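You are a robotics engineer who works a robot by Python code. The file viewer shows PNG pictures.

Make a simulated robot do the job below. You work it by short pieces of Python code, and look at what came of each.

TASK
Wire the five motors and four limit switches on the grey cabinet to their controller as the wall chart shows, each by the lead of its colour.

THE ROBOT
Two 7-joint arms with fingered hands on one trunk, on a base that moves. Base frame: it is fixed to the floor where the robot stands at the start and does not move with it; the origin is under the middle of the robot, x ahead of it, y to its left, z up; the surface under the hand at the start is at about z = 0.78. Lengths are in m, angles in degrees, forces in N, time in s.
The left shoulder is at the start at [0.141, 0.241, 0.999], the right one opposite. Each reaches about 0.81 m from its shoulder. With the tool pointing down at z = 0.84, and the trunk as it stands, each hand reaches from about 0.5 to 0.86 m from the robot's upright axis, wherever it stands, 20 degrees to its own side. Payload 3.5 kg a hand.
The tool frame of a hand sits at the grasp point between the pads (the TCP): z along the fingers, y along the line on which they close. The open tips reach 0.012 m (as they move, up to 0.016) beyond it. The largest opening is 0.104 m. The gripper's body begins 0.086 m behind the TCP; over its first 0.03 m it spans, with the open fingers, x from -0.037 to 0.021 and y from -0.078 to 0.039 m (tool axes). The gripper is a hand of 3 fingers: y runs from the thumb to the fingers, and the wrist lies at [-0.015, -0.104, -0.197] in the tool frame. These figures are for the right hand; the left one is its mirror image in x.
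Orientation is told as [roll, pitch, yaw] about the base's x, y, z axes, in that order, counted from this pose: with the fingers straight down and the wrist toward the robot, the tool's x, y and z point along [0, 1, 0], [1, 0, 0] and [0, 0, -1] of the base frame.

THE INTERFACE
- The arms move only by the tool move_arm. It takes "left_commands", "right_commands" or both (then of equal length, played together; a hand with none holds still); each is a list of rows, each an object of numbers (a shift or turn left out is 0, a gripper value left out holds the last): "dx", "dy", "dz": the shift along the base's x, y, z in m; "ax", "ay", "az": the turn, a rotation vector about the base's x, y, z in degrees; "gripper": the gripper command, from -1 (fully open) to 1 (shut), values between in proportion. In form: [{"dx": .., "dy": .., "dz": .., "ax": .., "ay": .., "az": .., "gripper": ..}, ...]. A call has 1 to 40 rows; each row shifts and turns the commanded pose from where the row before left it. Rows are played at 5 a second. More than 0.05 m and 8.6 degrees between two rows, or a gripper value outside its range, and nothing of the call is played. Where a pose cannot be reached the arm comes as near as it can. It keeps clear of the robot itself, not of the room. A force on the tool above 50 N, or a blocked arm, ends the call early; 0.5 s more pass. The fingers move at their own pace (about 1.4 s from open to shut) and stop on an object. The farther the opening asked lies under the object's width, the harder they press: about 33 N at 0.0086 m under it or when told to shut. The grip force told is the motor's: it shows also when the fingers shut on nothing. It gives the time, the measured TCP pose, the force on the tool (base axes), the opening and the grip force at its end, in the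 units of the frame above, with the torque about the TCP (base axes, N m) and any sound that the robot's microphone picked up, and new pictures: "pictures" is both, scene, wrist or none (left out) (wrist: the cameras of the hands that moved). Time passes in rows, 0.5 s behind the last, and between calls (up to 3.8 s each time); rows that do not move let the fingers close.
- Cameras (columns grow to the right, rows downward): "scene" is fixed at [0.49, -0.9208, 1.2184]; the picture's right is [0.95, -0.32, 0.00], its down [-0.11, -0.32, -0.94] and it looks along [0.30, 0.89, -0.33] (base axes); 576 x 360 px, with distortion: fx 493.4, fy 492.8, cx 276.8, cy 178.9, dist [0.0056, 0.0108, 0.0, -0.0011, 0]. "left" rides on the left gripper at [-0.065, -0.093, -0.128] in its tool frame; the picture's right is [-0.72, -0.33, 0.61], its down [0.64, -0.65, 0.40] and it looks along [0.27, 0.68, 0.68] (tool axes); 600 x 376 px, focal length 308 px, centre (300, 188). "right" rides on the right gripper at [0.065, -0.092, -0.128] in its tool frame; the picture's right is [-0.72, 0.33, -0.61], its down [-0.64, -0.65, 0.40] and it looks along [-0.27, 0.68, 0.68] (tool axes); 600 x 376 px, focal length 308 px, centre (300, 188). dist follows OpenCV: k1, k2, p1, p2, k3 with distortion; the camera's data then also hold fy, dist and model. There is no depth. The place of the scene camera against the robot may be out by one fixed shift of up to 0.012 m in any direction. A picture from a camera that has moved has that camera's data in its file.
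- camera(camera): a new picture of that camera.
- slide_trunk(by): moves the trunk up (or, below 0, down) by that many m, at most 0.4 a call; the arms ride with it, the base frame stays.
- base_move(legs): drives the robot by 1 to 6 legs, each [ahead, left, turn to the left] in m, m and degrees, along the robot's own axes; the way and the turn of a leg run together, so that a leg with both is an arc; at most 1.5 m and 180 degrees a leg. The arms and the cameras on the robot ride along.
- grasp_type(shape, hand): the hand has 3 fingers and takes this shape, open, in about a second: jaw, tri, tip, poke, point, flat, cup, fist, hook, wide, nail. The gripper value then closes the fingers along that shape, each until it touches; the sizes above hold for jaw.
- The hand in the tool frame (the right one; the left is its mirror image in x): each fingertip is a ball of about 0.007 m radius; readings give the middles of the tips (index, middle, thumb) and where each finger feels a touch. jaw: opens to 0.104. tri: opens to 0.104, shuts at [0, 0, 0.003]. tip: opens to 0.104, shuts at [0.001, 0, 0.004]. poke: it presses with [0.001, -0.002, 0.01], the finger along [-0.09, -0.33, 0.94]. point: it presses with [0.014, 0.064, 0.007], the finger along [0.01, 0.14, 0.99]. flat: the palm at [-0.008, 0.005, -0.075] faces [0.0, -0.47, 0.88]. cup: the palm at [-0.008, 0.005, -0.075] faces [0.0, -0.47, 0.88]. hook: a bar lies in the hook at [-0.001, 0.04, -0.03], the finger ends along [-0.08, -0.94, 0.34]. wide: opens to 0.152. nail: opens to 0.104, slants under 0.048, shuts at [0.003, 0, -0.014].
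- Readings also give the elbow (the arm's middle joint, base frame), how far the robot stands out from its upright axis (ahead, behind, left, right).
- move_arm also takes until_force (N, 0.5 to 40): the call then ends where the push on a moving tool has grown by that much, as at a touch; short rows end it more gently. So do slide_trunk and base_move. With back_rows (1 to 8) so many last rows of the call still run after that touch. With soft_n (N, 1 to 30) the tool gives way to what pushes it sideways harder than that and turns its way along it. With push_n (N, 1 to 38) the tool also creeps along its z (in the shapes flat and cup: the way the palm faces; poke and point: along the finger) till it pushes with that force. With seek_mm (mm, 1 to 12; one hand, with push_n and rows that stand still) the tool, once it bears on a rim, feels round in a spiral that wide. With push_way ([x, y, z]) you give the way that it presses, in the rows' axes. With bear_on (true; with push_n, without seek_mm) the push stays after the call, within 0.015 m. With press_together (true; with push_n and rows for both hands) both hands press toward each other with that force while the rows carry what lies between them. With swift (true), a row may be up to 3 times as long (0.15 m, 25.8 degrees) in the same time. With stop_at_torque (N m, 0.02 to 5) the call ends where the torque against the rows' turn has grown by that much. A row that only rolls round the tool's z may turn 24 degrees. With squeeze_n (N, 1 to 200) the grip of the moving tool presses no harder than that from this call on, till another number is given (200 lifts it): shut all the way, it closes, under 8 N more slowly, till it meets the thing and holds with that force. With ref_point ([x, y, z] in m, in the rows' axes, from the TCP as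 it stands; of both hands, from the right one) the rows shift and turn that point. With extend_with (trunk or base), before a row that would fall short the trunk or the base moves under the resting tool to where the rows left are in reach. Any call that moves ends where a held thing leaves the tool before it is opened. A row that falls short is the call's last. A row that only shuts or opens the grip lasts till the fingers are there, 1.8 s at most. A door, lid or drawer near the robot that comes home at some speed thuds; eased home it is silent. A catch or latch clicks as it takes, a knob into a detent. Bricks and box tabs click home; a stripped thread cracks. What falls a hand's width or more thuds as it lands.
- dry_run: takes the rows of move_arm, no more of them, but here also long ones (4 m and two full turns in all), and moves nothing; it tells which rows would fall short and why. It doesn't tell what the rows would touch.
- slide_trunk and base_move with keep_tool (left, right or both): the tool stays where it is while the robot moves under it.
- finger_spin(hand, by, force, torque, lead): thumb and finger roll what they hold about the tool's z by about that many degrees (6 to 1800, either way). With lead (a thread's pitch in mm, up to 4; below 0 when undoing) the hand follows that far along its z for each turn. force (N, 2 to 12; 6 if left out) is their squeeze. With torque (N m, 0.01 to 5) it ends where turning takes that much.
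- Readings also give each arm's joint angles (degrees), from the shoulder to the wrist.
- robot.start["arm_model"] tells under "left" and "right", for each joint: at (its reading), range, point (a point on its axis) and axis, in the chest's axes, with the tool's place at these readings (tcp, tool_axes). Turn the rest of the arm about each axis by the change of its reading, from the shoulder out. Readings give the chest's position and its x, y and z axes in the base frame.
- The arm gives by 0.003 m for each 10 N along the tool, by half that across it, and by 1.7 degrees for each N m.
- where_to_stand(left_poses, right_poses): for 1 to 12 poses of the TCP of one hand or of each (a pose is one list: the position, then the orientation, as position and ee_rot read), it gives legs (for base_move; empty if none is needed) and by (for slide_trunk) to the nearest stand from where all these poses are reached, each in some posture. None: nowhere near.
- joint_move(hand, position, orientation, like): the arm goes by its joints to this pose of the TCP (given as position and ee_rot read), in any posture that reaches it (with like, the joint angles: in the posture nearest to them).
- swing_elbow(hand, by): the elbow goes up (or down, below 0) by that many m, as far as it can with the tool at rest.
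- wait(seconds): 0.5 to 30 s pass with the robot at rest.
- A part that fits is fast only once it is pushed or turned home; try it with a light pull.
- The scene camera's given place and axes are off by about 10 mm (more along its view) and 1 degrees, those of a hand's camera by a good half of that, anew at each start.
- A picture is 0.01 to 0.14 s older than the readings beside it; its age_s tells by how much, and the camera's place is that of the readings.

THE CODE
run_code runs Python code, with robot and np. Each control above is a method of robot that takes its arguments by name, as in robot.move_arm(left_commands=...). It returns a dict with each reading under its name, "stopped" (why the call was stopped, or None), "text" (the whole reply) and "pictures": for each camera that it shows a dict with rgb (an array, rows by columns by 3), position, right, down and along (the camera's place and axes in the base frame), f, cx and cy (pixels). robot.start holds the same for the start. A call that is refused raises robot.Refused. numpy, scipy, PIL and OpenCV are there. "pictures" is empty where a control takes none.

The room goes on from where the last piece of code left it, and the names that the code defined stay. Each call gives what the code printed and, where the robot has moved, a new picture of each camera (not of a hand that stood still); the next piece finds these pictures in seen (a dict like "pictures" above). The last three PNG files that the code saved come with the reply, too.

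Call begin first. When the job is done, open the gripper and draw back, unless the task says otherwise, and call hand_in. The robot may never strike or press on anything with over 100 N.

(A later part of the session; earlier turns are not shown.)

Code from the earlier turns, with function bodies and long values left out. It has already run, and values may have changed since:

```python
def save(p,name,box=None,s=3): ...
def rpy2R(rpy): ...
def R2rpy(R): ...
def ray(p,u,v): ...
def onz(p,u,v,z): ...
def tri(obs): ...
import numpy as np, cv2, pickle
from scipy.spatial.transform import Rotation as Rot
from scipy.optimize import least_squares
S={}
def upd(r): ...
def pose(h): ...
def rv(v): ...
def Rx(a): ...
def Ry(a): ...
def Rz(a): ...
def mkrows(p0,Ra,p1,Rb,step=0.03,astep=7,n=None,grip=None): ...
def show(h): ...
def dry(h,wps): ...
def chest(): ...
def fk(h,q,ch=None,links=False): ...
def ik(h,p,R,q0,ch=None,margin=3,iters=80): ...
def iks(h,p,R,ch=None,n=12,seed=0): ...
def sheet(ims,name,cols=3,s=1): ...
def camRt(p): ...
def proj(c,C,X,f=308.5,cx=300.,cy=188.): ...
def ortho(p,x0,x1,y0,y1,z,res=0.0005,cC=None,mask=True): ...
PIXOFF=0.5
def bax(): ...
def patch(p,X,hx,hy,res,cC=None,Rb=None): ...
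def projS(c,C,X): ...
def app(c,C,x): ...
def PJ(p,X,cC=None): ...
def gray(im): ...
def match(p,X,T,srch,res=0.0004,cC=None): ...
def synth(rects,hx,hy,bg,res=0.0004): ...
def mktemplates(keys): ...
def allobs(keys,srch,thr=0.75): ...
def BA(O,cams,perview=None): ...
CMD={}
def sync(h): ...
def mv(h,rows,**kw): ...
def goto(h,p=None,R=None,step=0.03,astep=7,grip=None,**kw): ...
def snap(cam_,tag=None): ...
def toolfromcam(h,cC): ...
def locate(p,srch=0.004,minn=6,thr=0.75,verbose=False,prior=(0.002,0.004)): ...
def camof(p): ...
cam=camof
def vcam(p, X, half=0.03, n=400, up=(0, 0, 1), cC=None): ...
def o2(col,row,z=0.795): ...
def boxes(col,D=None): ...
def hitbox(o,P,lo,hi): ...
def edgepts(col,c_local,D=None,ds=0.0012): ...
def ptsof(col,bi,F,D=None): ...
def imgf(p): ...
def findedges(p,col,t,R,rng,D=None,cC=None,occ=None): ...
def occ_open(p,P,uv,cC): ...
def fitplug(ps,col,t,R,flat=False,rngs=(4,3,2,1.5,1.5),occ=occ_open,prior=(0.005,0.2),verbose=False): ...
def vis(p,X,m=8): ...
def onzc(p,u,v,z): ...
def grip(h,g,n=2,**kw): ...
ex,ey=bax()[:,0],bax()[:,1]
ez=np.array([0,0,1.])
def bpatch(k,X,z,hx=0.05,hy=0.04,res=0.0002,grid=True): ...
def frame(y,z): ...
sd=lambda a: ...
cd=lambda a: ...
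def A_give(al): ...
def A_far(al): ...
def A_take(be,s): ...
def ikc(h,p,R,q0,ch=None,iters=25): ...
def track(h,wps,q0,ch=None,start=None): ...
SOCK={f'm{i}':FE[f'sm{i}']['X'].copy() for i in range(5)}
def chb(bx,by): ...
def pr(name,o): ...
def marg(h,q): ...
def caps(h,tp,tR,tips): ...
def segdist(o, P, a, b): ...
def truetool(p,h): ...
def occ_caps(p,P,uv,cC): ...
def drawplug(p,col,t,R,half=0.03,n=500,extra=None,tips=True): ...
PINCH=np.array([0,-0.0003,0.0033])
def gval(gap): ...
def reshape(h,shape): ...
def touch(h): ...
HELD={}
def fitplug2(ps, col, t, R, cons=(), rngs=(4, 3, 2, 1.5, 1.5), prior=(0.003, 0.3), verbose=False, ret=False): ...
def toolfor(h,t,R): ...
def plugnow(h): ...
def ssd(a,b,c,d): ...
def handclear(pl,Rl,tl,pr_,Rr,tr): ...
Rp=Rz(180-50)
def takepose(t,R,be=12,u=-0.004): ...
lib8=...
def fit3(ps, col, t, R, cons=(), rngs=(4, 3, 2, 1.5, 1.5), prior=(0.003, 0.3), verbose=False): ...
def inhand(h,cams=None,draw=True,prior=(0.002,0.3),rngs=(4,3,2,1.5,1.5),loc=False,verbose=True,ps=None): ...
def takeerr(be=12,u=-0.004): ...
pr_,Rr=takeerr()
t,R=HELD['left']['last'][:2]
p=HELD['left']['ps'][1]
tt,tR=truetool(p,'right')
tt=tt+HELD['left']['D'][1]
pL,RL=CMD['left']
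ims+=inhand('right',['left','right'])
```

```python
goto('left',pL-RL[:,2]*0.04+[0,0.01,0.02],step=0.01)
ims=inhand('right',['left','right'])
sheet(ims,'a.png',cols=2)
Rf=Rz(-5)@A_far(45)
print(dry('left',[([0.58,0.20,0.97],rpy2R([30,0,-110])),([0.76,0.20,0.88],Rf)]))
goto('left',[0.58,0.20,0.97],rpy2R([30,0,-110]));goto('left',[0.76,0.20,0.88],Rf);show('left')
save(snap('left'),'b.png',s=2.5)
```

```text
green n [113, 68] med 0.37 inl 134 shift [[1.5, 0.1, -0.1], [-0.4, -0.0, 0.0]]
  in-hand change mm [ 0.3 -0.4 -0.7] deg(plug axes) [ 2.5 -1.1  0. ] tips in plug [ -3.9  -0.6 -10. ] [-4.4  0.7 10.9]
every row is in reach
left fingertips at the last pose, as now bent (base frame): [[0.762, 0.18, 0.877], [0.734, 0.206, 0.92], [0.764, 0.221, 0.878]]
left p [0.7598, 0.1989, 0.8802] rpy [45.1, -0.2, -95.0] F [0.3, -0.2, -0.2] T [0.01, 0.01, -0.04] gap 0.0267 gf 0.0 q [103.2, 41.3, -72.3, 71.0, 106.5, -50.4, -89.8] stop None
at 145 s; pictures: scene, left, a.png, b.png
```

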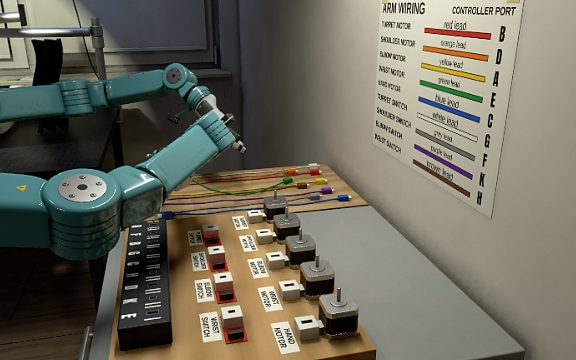

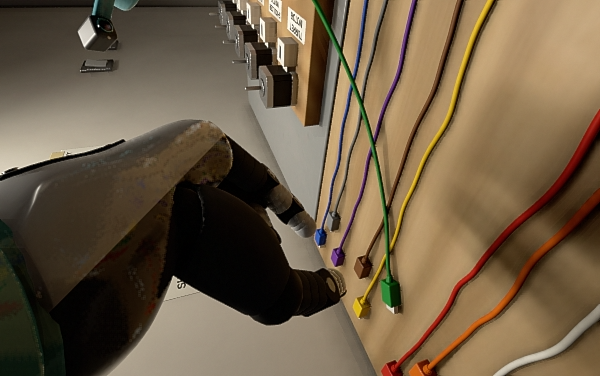

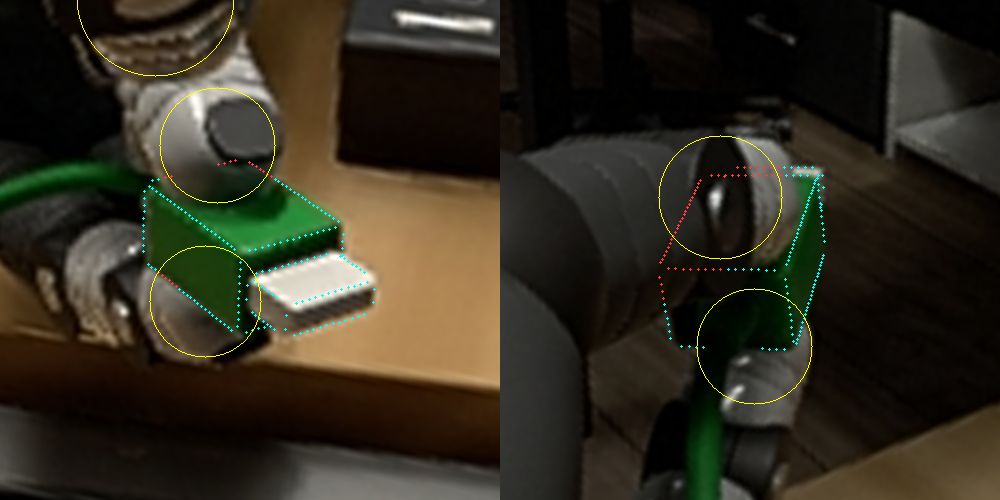

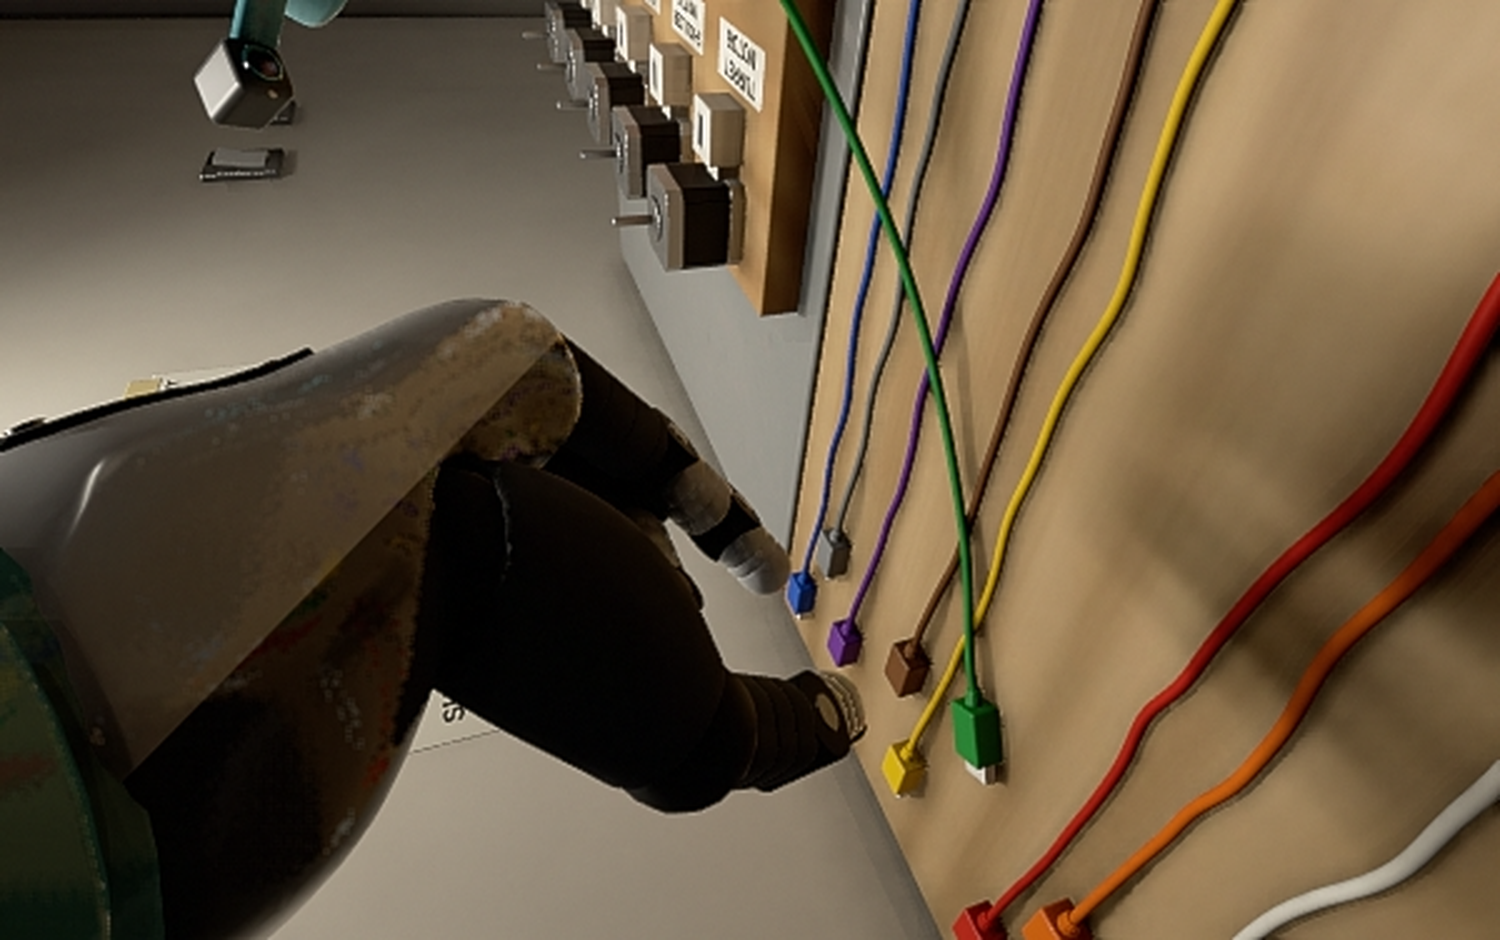

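```python
def edgescore(p,col,t,R):
    cC=cam(p);bi,ax,F,sil=edgepts(col,R.T@(cC[0]-t));P=ptsof(col,bi,F)@R.T+t
    ok=~occ_caps(p,P,None,cC);uv=PJ(p,P,cC);tg=PJ(p,P+1e-4*R.T[ax],cC)-uv;tg/=np.linalg.norm(tg,axis=1)[:,None];nr=np.stack([-tg[:,1],tg[:,0]],1)
    Q=np.stack([uv-0.8*nr,uv+0.8*nr],1).astype(np.float32)-PIXOFF;v=cv2.remap(imgf(p),Q[...,0],Q[...,1],cv2.INTER_LINEAR)
    g=np.minimum(np.linalg.norm(v[:,0]-v[:,1],axis=1),25)*np.where(sil,1,0.5)
    return float((g*ok).sum()/max(ok.sum(),20))
def findflat(ps,col,t,yaws,z=0.7853,offs=((0,0),)):
    best=[]
    for a in yaws:
        for o in offs:
            t1,R1=fitplug(ps,col,np.r_[t[:2]+o,z],Rz(a),flat=True,occ=occ_caps,rngs=(5,3,2,1.5),prior=(0.01,0.5))
            best.append((np.mean([edgescore(p,col,t1,R1) for p in ps]),t1,R1))
    best.sort(key=lambda b:-b[0]);print('scores',[round(b[0],1) for b in best[:5]],best[0][1],yawof(best[0][2]))
    return best[0][1:]
def yawof(R): return round(float(np.degrees(np.arctan2(R[1,0],R[0,0]))),1)
p=snap('left');t,R=findflat([p],'green',onzc(p,391,292,0.7865),(0,15,30,45))
sheet([drawplug(p,'green',t,R)],'a.png',cols=1)
for bx,by in((0,0),(0.05,0),(0.08,0),(0.1,0),(0.1,-0.05)):
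    pr(str((bx,by)),track('left',[(t,R@A_far(45))],S['left_joint angles'],chb(bx,by))[-1])
print(dry('left',[(t+[0,0,0.03],R@A_far(45))]))
```

```text
scores [np.float64(17.8), np.float64(17.8), np.float64(17.8), np.float64(17.7)] [0.8737 0.1765 0.7853] 29.7
   (0, 0) [100.  10. -78.  30.  73. -31. -56.] 0.0001 0.0001
   (0.05, 0) [ 98.  26. -82.  62.  53. -37. -26.] 0.0002 0.0002
   (0.08, 0) [ 97.  31. -81.  75.  46. -41. -18.] 0.0 0.0
   (0.1, 0) [ 96.  34. -81.  82.  43. -44. -14.] 0.0 0.0
   (0.1, -0.05) [ 96.  40. -80.  82.  48. -40. -20.] 0.0001 0.0001
every row is in reach
left fingertips at the last pose, as now bent (base frame): [[0.886, 0.161, 0.812], [0.848, 0.167, 0.854], [0.865, 0.196, 0.813]]
at 145 s; pictures: scene, a.png
```

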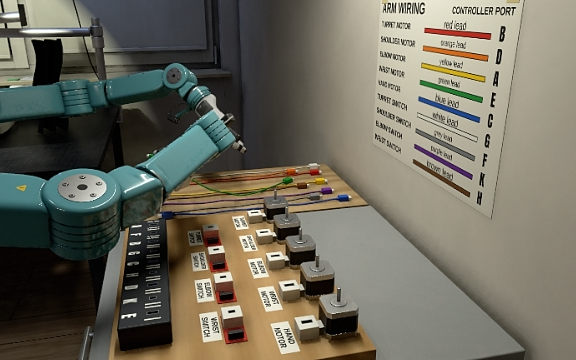

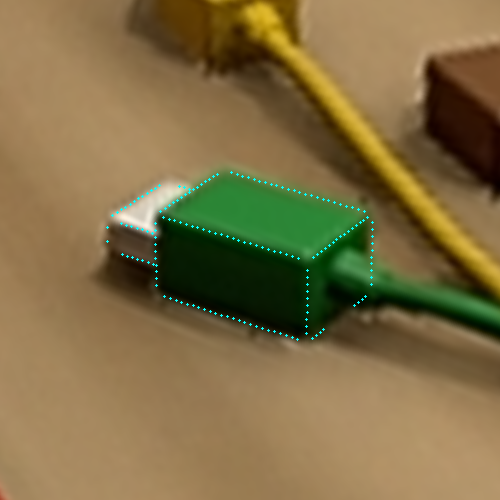

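```python
def hover(col,t,R,A,u,gap=0.022,h='left',dz=0.03):
    RL=R@A;tgt=t+R[:,0]*u;tgt[2]=0.7878;tgt=tgt-RL@PINCH
    goto(h,tgt+[0,0,dz],RL,step=0.02,grip=gval(gap));upd(robot.wait(seconds=0.5))
    p=snap(h);t2,R2=fitplug([p],col,t,R,flat=True,occ=occ_caps,prior=(0.01,0.2),verbose=True)
    t3,R3,_,_=fit3([p],col,t2,R2,prior=(0.001,0.02),rngs=(2,1.5))
    tt,tR=truetool(p,h);print('flat-prev',((t2-t)*1000).round(1),'yaw',yawof(R2),'free-flat',((t3-t2)*1000).round(1),'true-cmd',((tt-CMD[h][0])*1000).round(1))
    return t2,R2,p,tt-CMD[h][0]
def descend(col,t,R,A,u,off,h='left',force=3):
    RL=R@A;tgt=t+R[:,0]*u;tgt[2]=0.7878;tgt=tgt-RL@PINCH-off*0.7
    goto(h,tgt+[0,0,0.008],RL,step=0.012)
    r=mv(h,[dict(dz=-0.0012)]*11,until_force=force);show(h);print(touch(h))
    p=snap(h);tt,tR=truetool(p,h)
    t2,R2=fitplug([p],col,t,R,flat=True,occ=occ_caps,prior=(0.002,0.1),verbose=True)
    print('tips in plug',[(R2.T@(tt+tR@p[h+'_tips'][k]-t2)*1000).round(1) for k in(0,2)])
    return t2,R2,p
t2,R2,p,off=hover('green',t,R,A_far(50),-0.002)
ims=[drawplug(p,'green',t2,R2,0.04)]
t3,R3,p=descend('green',t2,R2,A_far(50),-0.002,off);ims.append(drawplug(p,'green',t3,R3))
sheet(ims,'a.png',cols=2)
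```

```text
green n [107] med 0.59
flat-prev [1.5 2.6 0. ] yaw 28.6 free-flat [-0.1 -0.   0. ] true-cmd [-0.6  1.1 -1.4]
left p [0.8716, 0.1747, 0.7913] rpy [50.3, -0.1, -61.4] F [-0.4, 0.4, 1.0] T [-0.02, -0.02, 0.02] gap 0.0201 gf 7.7 q [101.1, 15.4, -87.2, 40.9, 65.1, -26.4, -41.1] stop stopped in row 10 (left hand): the force on the tool changed by as much as was asked; the commanded pose now lies on the row's line, as far along as the tool got
[[-0.0002, 0.0082, 0.0026], None, [0.0005, -0.0098, 0.0033]]
green n [24] med 0.22
tips in plug [array([-5.1, -8.5,  1.9]), array([-7.1, 16.4,  3.6])]
at 150 s; pictures: scene, left, a.png
```

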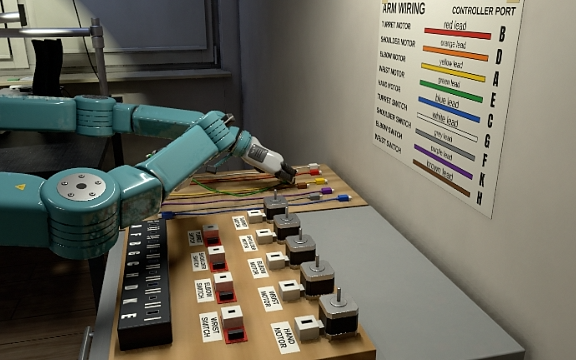

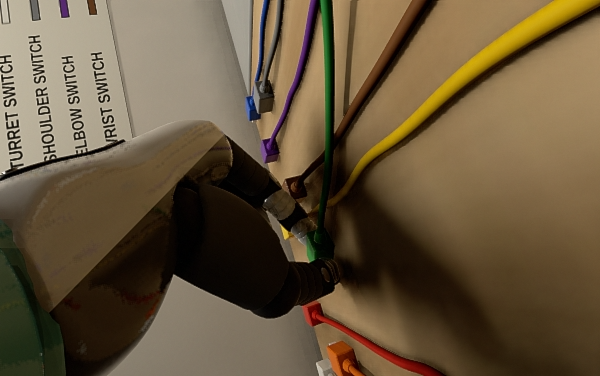

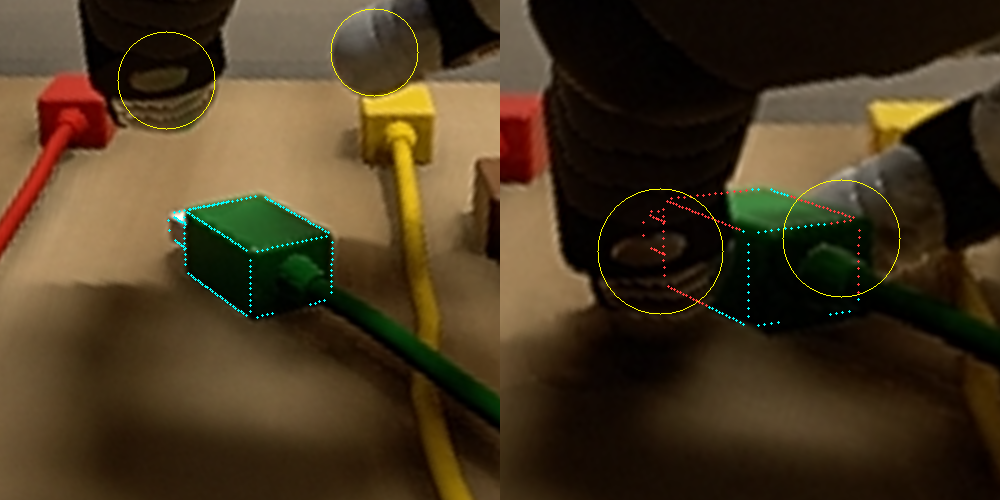

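```python
r=upd(robot.wait(seconds=0.5));print(r['text'])
```

```text
time_s: 150.7
left_position: [0.8716, 0.1748, 0.7914]
left_ee_rot: [50.3, -0.1, -61.4]
left_contact_force: [0.4, 0.1, 1.1]
left_mean force: [-0.16, -0.55, 1.18]
left_torque: [-0.01, -0.01, 0.01]
left_finger_gap: 0.0188
left_grasp_force: 0.5
left_shape: tip
left_fingertips: [[0.0004, 0.0151, 0.0043], [0.0088, -0.0036, -0.0543], [-0.0002, -0.0156, 0.0034]]
left_touch: [-, -, [-0.0031, -0.0197, 0.0116]]
left_joint angles: [101.1, 15.4, -87.2, 40.9, 65.1, -26.4, -41.1]
left_elbow: [0.4355, 0.2908, 0.9604]
right_position: [0.5554, 0.0916, 0.8988]
right_ee_rot: [162.0, 85.7, 100.7]
right_contact_force: [-1.2, -0.5, -0.3]
right_mean force: [-0.02, 0.33, 0.08]
right_torque: [-0.01, 0.0, -0.04]
right_finger_gap: 0.0054
right_grasp_force: 14.8
right_shape: tip
right_fingertips: [[0.001, 0.0082, 0.0039], [-0.008, -0.0019, -0.0592], [-0.0004, -0.0131, 0.0018]]
right_touch: [[0.0013, 0.0044, 0.0038], -, [-0.0002, -0.0083, 0.0033]]
right_joint angles: [97.8, 13.5, -71.0, 65.5, 125.9, -78.2, 108.2]
right_elbow: [0.4363, -0.2849, 0.9501]
trunk travel left (down, up): [-0.103, 0.651]
robot x, y, heading: [-0.0023, 0.003, -0.3]
stands out: [0.892, 0.24, 0.356, 0.359]
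chest position: [0.1216, 0.0, 1.0094]
chest axes: [[0.942, 0.0, -0.3356], [0.0, 1.0, 0.0], [0.3356, 0.0, 0.942]]
at 151 s; pictures: scene
```

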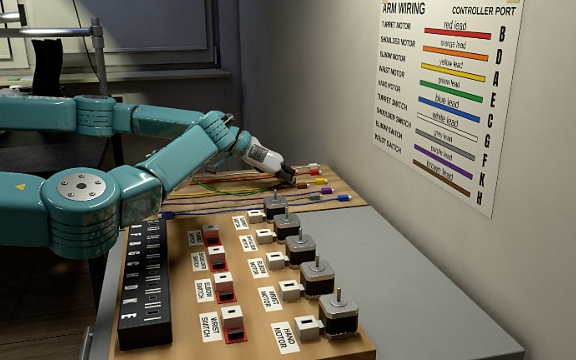

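```python
_upd=upd
def upd(r):
    if 'left_position' in r:
        for h in('left','right'):S.pop(h+'_touch',None)
    return _upd(r)
p=snap('left');tt,tR=truetool(p,'left');t3,R3=fitplug([p],'green',t2,R2,flat=True,occ=occ_caps,prior=(0.002,0.1),verbose=True)
print('tips in plug',[(R3.T@(tt+tR@p['left_tips'][k]-t3)*1000).round(1) for k in(0,2)]);ims=[drawplug(p,'green',t3,R3)]
r=mv('left',[dict(gripper=1.0),dict(),dict()],squeeze_n=14);show('left');print(S['left_fingertips'],touch('left'))
HELD['left']=dict(col='green',t=tR.T@(t3-tt),R=tR.T@R3,ax=1)
ims+=inhand('left')
mv('left',[dict(dz=0.005)]*5+[dict()]*2);show('left');print(S['left_fingertips'],touch('left'))
ims+=inhand('left');sheet(ims,'a.png')
```

```text
green n [39] med 0.38
tips in plug [array([ -3.5, -12.5,   2.9]), array([-7. , 18. ,  2.9])]
left p [0.8716, 0.1749, 0.7913] rpy [50.3, -0.1, -61.4] F [-0.1, -1.0, 0.7] T [0.02, 0.05, 0.0] gap 0.0166 gf 6.2 q [101.1, 15.4, -87.2, 40.9, 65.2, -26.4, -41.1] stop None
[[-0.001, 0.0133, 0.0029], [0.008, -0.0032, -0.0568], [0.0001, -0.0134, 0.0021]] [[-0.0012, 0.0074, 0.0031], None, [0.0003, -0.008, 0.0028]]
green n [43] med 0.18 inl 39 shift [[0.0, 0.0, -0.0]]
  in-hand change mm [-2.9 -3.  -6.2] deg(plug axes) [0.5 0.5 4.6] tips in plug [  0.2 -13.4   1.1] [ 0.3 13.3  2.2]
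left p [0.871, 0.1757, 0.8142] rpy [50.3, -0.1, -61.4] F [-0.7, 0.3, -0.8] T [0.01, -0.02, 0.02] gap 0.0122 gf 6.7 q [103.1, 16.5, -86.4, 43.3, 65.1, -29.2, -40.6] stop None
[[-0.0006, 0.0125, 0.0039], [0.0079, -0.0031, -0.0583], [0.0003, -0.013, 0.0036]] [[-0.0004, 0.0067, 0.0042], None, [0.0, -0.0076, 0.0023]]
green n [47] med 0.17 inl 42 shift [[-0.0, -0.0, 0.0]]
  in-hand change mm [-0.2 -0.2  0.5] deg(plug axes) [-0.6 -2.1  1. ] tips in plug [  0.8 -12.8   1. ] [ 1.6 12.7  1.9]
at 153 s; pictures: scene, left, a.png
```

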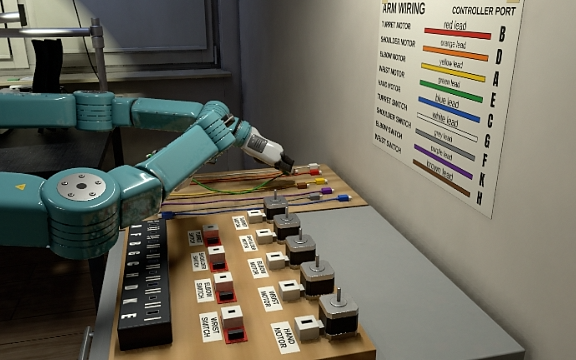

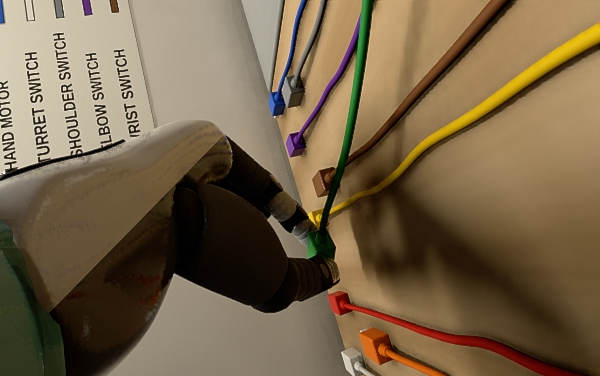

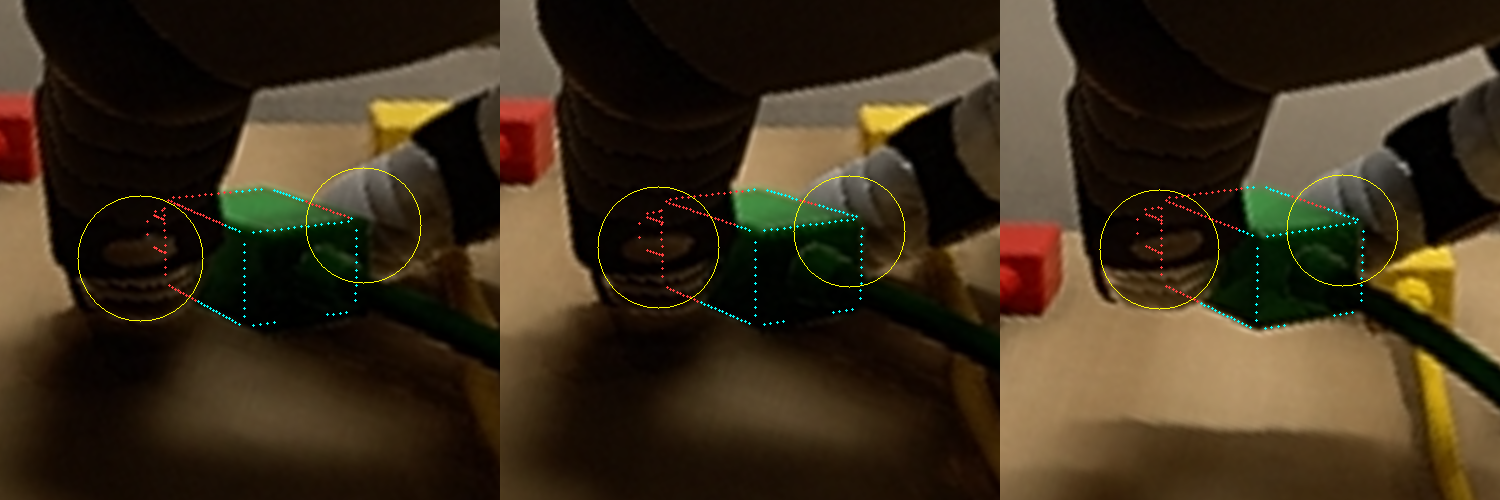

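```python
def plugdown(h):
    # upright plug frame for that hand's grasp
    H=HELD[h];best=None
    for s_ in(1,-1):
        Rp=np.array([-ez,s_*ex,np.cross(-ez,s_*ex)]).T;tR=Rp@H['R'].T
        sc=tR[:,1]@(ex if h=='left' else ey)
        if best is None or sc>best[0]:best=(sc,Rp)
    return best[1]
def midR(Ra,Rb,f=0.5): return Rot.from_rotvec(f*Rot.from_matrix(Rb@Ra.T).as_rotvec()).as_matrix()@Ra
RRi=plugdown('right')@HELD['right']['R'].T;RLi=plugdown('left')@HELD['left']['R'].T
print(R2rpy(RRi),R2rpy(RLi),np.degrees(Rot.from_matrix(RRi@CMD['right'][1].T).magnitude()))
wr=[(np.array([0.58,-0.01,0.96]),midR(CMD['right'][1],RRi)),(np.array([0.60,-0.07,0.95]),RRi)]
print(R2rpy(wr[0][1]))
for o in track('right',wr,S['right_joint angles']):pr('r',o)
print(dry('right',wr))
print(dry('left',[([0.78,0.18,0.92],CMD['left'][1]),([0.62,0.17,0.95],RLi)]))
```

```text
[11.6231 -1.1067 81.977 ] [-41.4764  -1.0986  -4.3812] 146.4843014871442
[54.0709 36.9795 45.6803]
   r [ 111.    7.  -62.   41.  113. -103.   31.] 0.0001 0.0001
   r [109.  21. -59.  65. 108. -92. -29.] 0.0 0.0001
every row is in reach
right fingertips at the last pose, as now bent (base frame): [[0.599, -0.061, 0.946], [0.619, -0.075, 1.006], [0.597, -0.082, 0.947]]
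every row is in reach
left fingertips at the last pose, as now bent (base frame): [[0.632, 0.165, 0.948], [0.62, 0.214, 0.988], [0.608, 0.169, 0.948]]
at 153 s; pictures: scene
```

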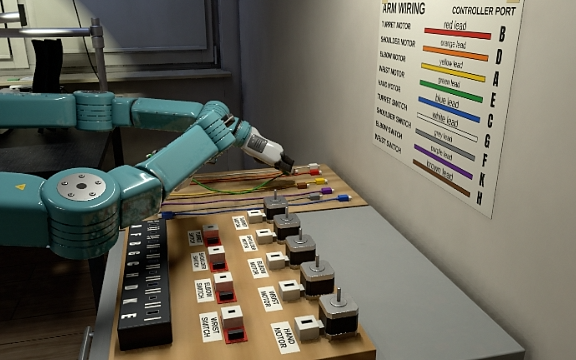

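```python
ims=[]
def sv(X=None,half=0.22,n=560):
    if X is None:X=(CMD['left'][0]+CMD['right'][0])/2+[0,0,0.03]
    return vcam(snap('scene'),X,half,n)[0]
goto('left',[0.80,0.18,0.92],step=0.015);ims.append(sv())
goto('right',*wr[0],step=0.02,astep=6);ims.append(sv())
goto('left',[0.72,0.18,0.95],midR(CMD['left'][1],RLi),step=0.02,astep=6)
goto('right',*wr[1],step=0.02,astep=6);ims.append(sv())
goto('left',[0.62,0.17,0.95],RLi,step=0.02,astep=6);ims.append(sv())
show('left');show('right');print(touch('left'),touch('right'),S['right_elbow'])
sheet(ims,'a.png',cols=2)
```

```text
left p [0.6193, 0.1695, 0.948] rpy [-41.5, -1.0, -4.2] F [0.8, 0.1, -0.7] T [-0.02, 0.02, -0.01] gap 0.0132 gf 6.3 q [102.4, 58.9, -65.3, 104.7, 91.0, -54.9, 55.2] stop None
right p [0.5998, -0.0678, 0.9472] rpy [12.0, -1.2, 82.1] F [0.8, 0.4, 0.3] T [-0.01, 0.02, 0.01] gap 0.0033 gf 14.9 q [108.8, 20.7, -58.9, 64.8, 107.5, -92.4, -29.2] stop None
[[-0.0009, 0.0088, 0.0041], None, [-0.0003, -0.0069, 0.0034]] [[0.0017, 0.0041, 0.0044], None, [-0.0022, -0.0079, 0.003]] [0.4312, -0.3274, 1.0135]
at 166 s; pictures: scene, right, left, a.png
```

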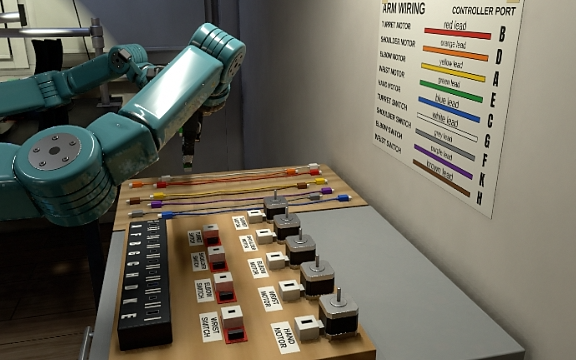

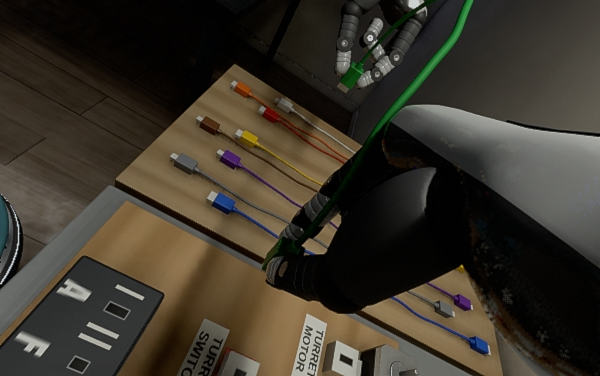

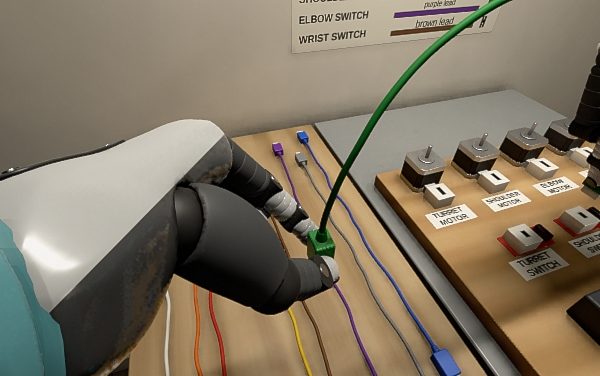

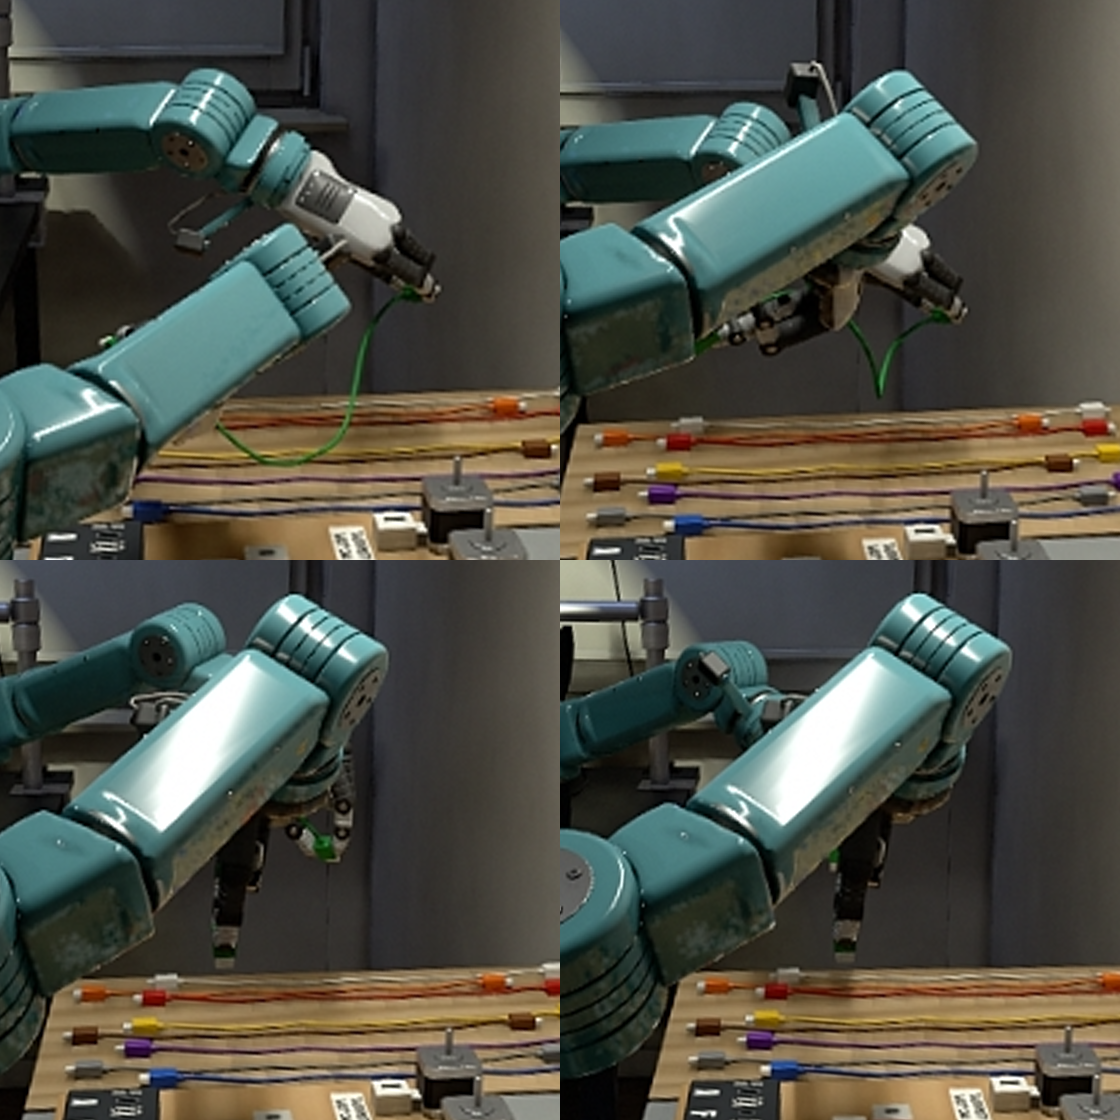

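```python
def base_to(x,y,hd=0,keep=None):
    bx,by,bh=S['robot x, y, heading'];d=Rz(-bh)@np.array([x-bx,y-by,0])
    legs=[[float(d[0]),float(d[1]),0.0]]
    if abs(hd-bh)>1.5:legs.append([0.,0.,float(hd-bh)])
    kw={'keep_tool':keep} if keep else {}
    r=upd(robot.base_move(legs=legs,**kw));upd(robot.wait(seconds=0.5));sync('left');sync('right')
    print('base',S['robot x, y, heading'],r['stopped']);return r
r=base_to(0.09,-0.15);print(r['text'])
pl_=snap('left');pr2=snap('right');locate(pl_,srch=0.008,verbose=True);locate(pr2,srch=0.008,verbose=True)
```

```text
base [0.0946, -0.1514, -0.0] None
time_s: 167.8
left_position: [0.7103, 0.0166, 0.9481]
left_ee_rot: [-41.6, -1.0, -4.3]
left_contact_force: [-0.3, 0.5, -0.1]
left_torque: [0.03, -0.01, -0.02]
left_finger_gap: 0.0132
left_grasp_force: 6.1
left_shape: tip
left_fingertips: [[-0.0009, 0.0124, 0.0037], [0.0079, -0.0031, -0.0583], [0.0, -0.013, 0.0015]]
left_touch: [[-0.0012, 0.0081, 0.0039], -, [0.0002, -0.0074, 0.0026]]
left_joint angles: [102.3, 58.9, -65.2, 104.6, 91.1, -54.8, 55.0]
left_elbow: [0.4075, 0.332, 0.9882]
right_position: [0.6906, -0.2195, 0.9484]
right_ee_rot: [11.6, -1.3, 82.1]
right_contact_force: [0.8, -0.4, -0.1]
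right_torque: [0.03, 0.03, 0.01]
right_finger_gap: 0.0033
right_grasp_force: 14.7
right_shape: tip
right_fingertips: [[0.0011, 0.008, 0.0051], [-0.008, -0.0019, -0.0592], [-0.0014, -0.0129, 0.0032]]
right_touch: [[0.0008, 0.0037, 0.0037], -, [-0.0015, -0.0074, 0.0022]]
right_joint angles: [108.8, 20.8, -58.9, 65.3, 107.3, -92.1, -29.1]
right_elbow: [0.5241, -0.4777, 1.0157]
trunk travel left (down, up): [-0.104, 0.65]
robot x, y, heading: [0.0943, -0.1509, -0.0]
stands out: [0.691, 0.24, 0.558, 0.402]
chest position: [0.2128, -0.1535, 1.0089]
chest axes: [[0.9423, -0.0001, -0.3348], [0.0002, 1.0, 0.0002], [0.3348, -0.0002, 0.9423]]
locate left 6 med err 0.035 [ 0.5 -1.7 -0.9] [-0.13  0.01 -0.  ]
locate right 12 med err 0.032 [-0.4 -0.7 -0. ] [ 0.05  0.05 -0.07]
at 168 s; pictures: scene, right, left
```

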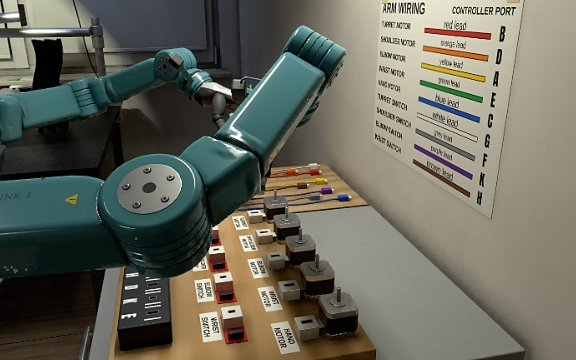

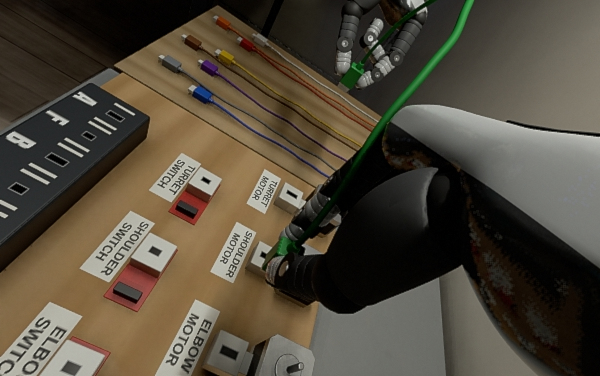

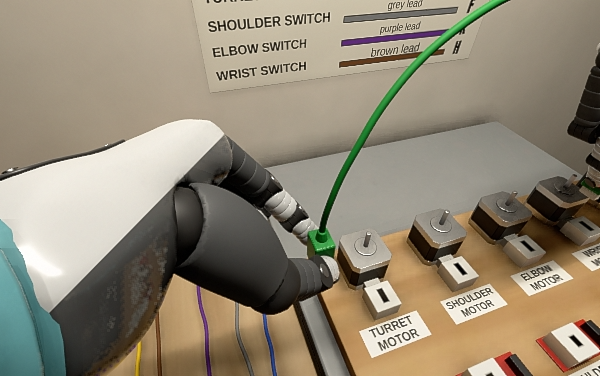

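```python
def goto2(pl,Rl,pr_,Rr,step=0.02,astep=6,**kw):
    T={'left':(pl,Rl),'right':(pr_,Rr)};n=1
    for h in T:
        p,R=T[h];T[h]=(CMD[h][0] if p is None else np.array(p,float),CMD[h][1] if R is None else R)
        n=max(n,len(mkrows(*CMD[h],*T[h],step,astep)))
    rows={h:mkrows(*CMD[h],*T[h],n=n) for h in T}
    for i in range(0,n,40):
        r=upd(robot.move_arm(left_commands=rows['left'][i:i+40],right_commands=rows['right'][i:i+40],**kw))
        if r['stopped']:print('STOP',r['stopped']);break
    for h in T:
        pm,Rm=pose(h)
        if r['stopped'] or np.linalg.norm(pm-T[h][0])>0.006 or np.degrees(Rot.from_matrix(Rm@T[h][1].T).magnitude())>2:
            print('  resync',h,(pm-T[h][0])*1000);sync(h)
        else:CMD[h]=T[h]
    return r
TIP=0.019  # plug centre to tongue tip
def above(h,sock,dz): return toolfor(h,SOCK[sock]+ez*(TIP+dz),plugdown(h))
pR,RR=above('right','m3',0.03)
RLv=Rz(-30)@RLi;pLv=np.array([0.665,-0.17,0.915])
print(dry('left',[(pLv,RLv)]));print(dry('right',[(pR,RR)]))
print(handclear(pLv,RLv,S['left_fingertips'],pR,RR,S['right_fingertips']))
goto2(pLv+[0,0,0.03],RLv,pR+[0,0,0.05],RR);goto2(pLv,RLv,pR,RR);upd(robot.wait(seconds=0.5));show('left');show('right')
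ims=inhand('right',['left','right','scene'],loc=True);sheet(ims,'a.png')
```

```text
every row is in reach
left fingertips at the last pose, as now bent (base frame): [[0.675, -0.18, 0.913], [0.688, -0.131, 0.953], [0.654, -0.164, 0.913]]
every row is in reach
right fingertips at the last pose, as now bent (base frame): [[0.702, -0.327, 0.873], [0.722, -0.341, 0.934], [0.701, -0.348, 0.874]]
(np.float64(114.2), 1, 8)
left p [0.6651, -0.1689, 0.9152] rpy [-41.6, -1.1, -34.3] F [-0.3, -0.7, -0.3] T [0.03, -0.02, -0.02] gap 0.0132 gf 6.2 q [100.0, 32.1, -67.7, 94.8, 97.8, -55.3, 37.4] stop None
right p [0.7007, -0.336, 0.8776] rpy [11.6, -1.3, 82.1] F [-0.5, -0.3, 0.4] T [0.0, 0.01, 0.0] gap 0.0033 gf 15.5 q [99.7, 34.3, -57.1, 66.7, 107.8, -94.3, -43.4] stop None
locate left 10 med err 0.058 [-1.1 -0.6  0.8] [-0.05  0.15 -0.04]
locate right 18 med err 0.063 [-1.4  0.2 -0.5] [0.12 0.06 0.  ]
green n [66, 63, 70] med 0.28 inl 145 shift [[0.0, -0.0, 0.0], [-0.0, 0.0, -0.0], [-0.3, -0.1, -0.6]]
  in-hand change mm [-1.3  0.1  1.9] deg(plug axes) [-3.2 -2.   1.4] tips in plug [-5.5 -0.7 -9.7] [-5.6 -0.4 11.4]
at 172 s; pictures: scene, right, left, a.png
```

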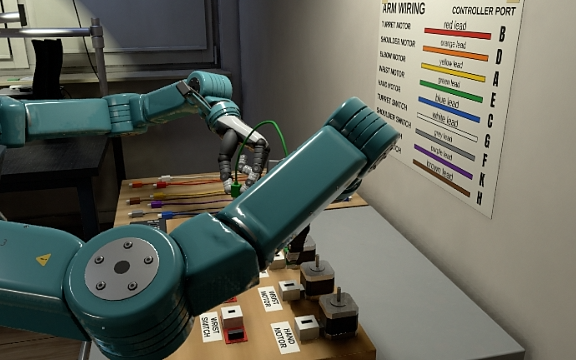

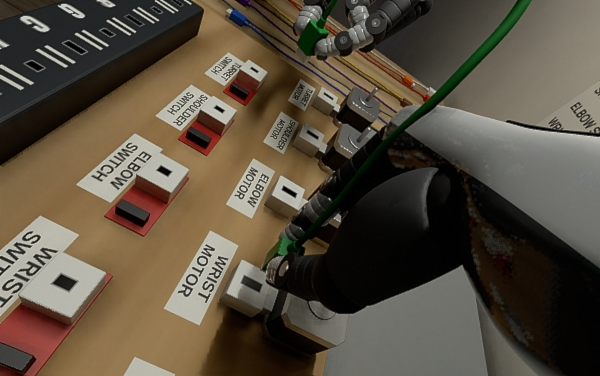

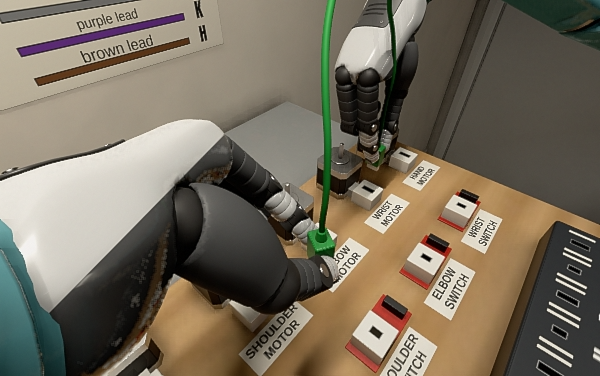

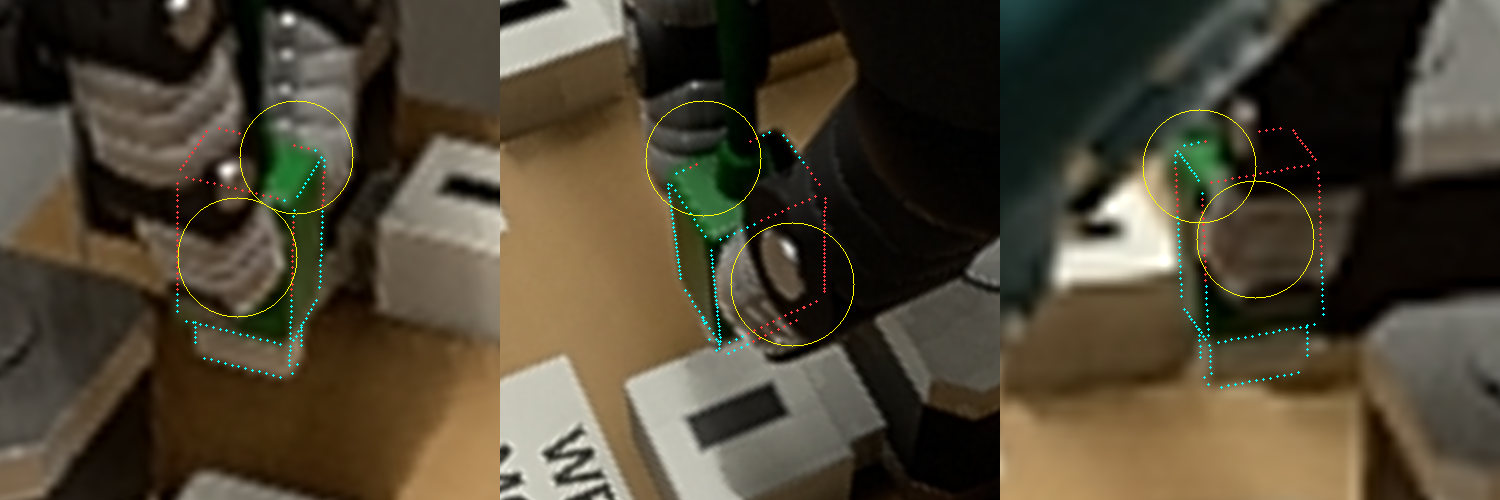

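```python
def perr(h,sock):
    t,R=HELD[h]['last'][:2];Rd=plugdown(h);tip=t+R[:,0]*TIP
    e=bax().T@(tip-SOCK[sock])*1000;a=bax().T@Rot.from_matrix(R@Rd.T).as_rotvec(degrees=True)
    print('  tongue tip vs',sock,'(ex,ey,z) mm',e.round(1),'tilt deg',a.round(1));return e,a
def align(h,sock,dz,rot=True,step=0.008,gain=1.0):
    t,R,tt,tR=HELD[h]['last'];Rd=plugdown(h) if rot else R;dR=Rd@R.T
    tip=t+R[:,0]*TIP;pd=SOCK[sock]+ez*dz+dR@(tt-tip)
    goto(h,CMD[h][0]+(pd-tt),dR@CMD[h][1],step=step,astep=3);upd(robot.wait(seconds=0.5))
def slot(sock):
    w=0.007 if sock[0]=='m' or sock in'ABCDE' else 0.0045
    return [SOCK[sock]+ex*a*w+ey*b*0.003 for a in(-1,1) for b in(-1,1)]
def look(h,sock,cams,name='a.png',**kw):
    inhand(h,cams,loc=True,draw=False,**kw);H=HELD[h];t,R=H['last'][:2]
    ims=[drawplug(p,H['col'],t-d,R,extra=slot(sock),tips=False) for p,d in zip(H['ps'],H['D'])]
    perr(h,sock)
    return ims
perr('right','m3');align('right','m3',0.006);ims=look('right','m3',['left','right','scene'])
align('right','m3',0.003);ims+=look('right','m3',['left','right','scene']);sheet(ims,'a.png');show('right')
```

```text
tongue tip vs m3 (ex,ey,z) mm [ 1.4 -2.8 28.2] tilt deg [-1.8 -1.6  3.3]
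locate left 10 med err 0.052 [-1.  -0.5  0.9] [-0.04  0.15 -0.06]
locate right 12 med err 0.086 [ 0.1 -0.9  0.4] [-0.    0.06  0.04]
green n [65, 67, 76] med 0.31 inl 153 shift [[0.0, -0.0, 0.0], [-0.0, -0.0, -0.0], [-0.4, 0.4, 4.2]]
  in-hand change mm [ 0.1 -0.  -0.1] deg(plug axes) [2.3 1.7 0.2] tips in plug [-5.1 -1.  -9.8] [-5.9  0.2 11.3]
  tongue tip vs m3 (ex,ey,z) mm [0.3 1.3 6.2] tilt deg [ 1.3 -0.1 -2.5]
locate left 9 med err 0.035 [-1.  -0.7  0.7] [-0.06  0.14 -0.03]
locate right 13 med err 0.062 [-0.3 -0.1  0. ] [0.13 0.12 0.01]
green n [69, 64, 75] med 0.31 inl 177 shift [[-0.0, -0.0, 0.0], [0.0, 0.0, -0.0], [-0.1, -0.0, 0.0]]
  in-hand change mm [-0.   0.2 -0.1] deg(plug axes) [-1.1 -1.  -0.2] tips in plug [-5.2 -0.9 -9.6] [-5.6 -0.1 11.5]
  tongue tip vs m3 (ex,ey,z) mm [0.2 0.2 3.4] tilt deg [-0.7  0.3  1.1]
right p [0.7012, -0.3341, 0.8521] rpy [13.5, -1.6, 81.0] F [0.7, -0.4, -0.7] T [-0.02, -0.02, 0.0] gap 0.0033 gf 15.3 q [96.8, 34.0, -57.2, 66.2, 107.4, -92.8, -43.7] stop None
at 175 s; pictures: scene, right, a.png
```

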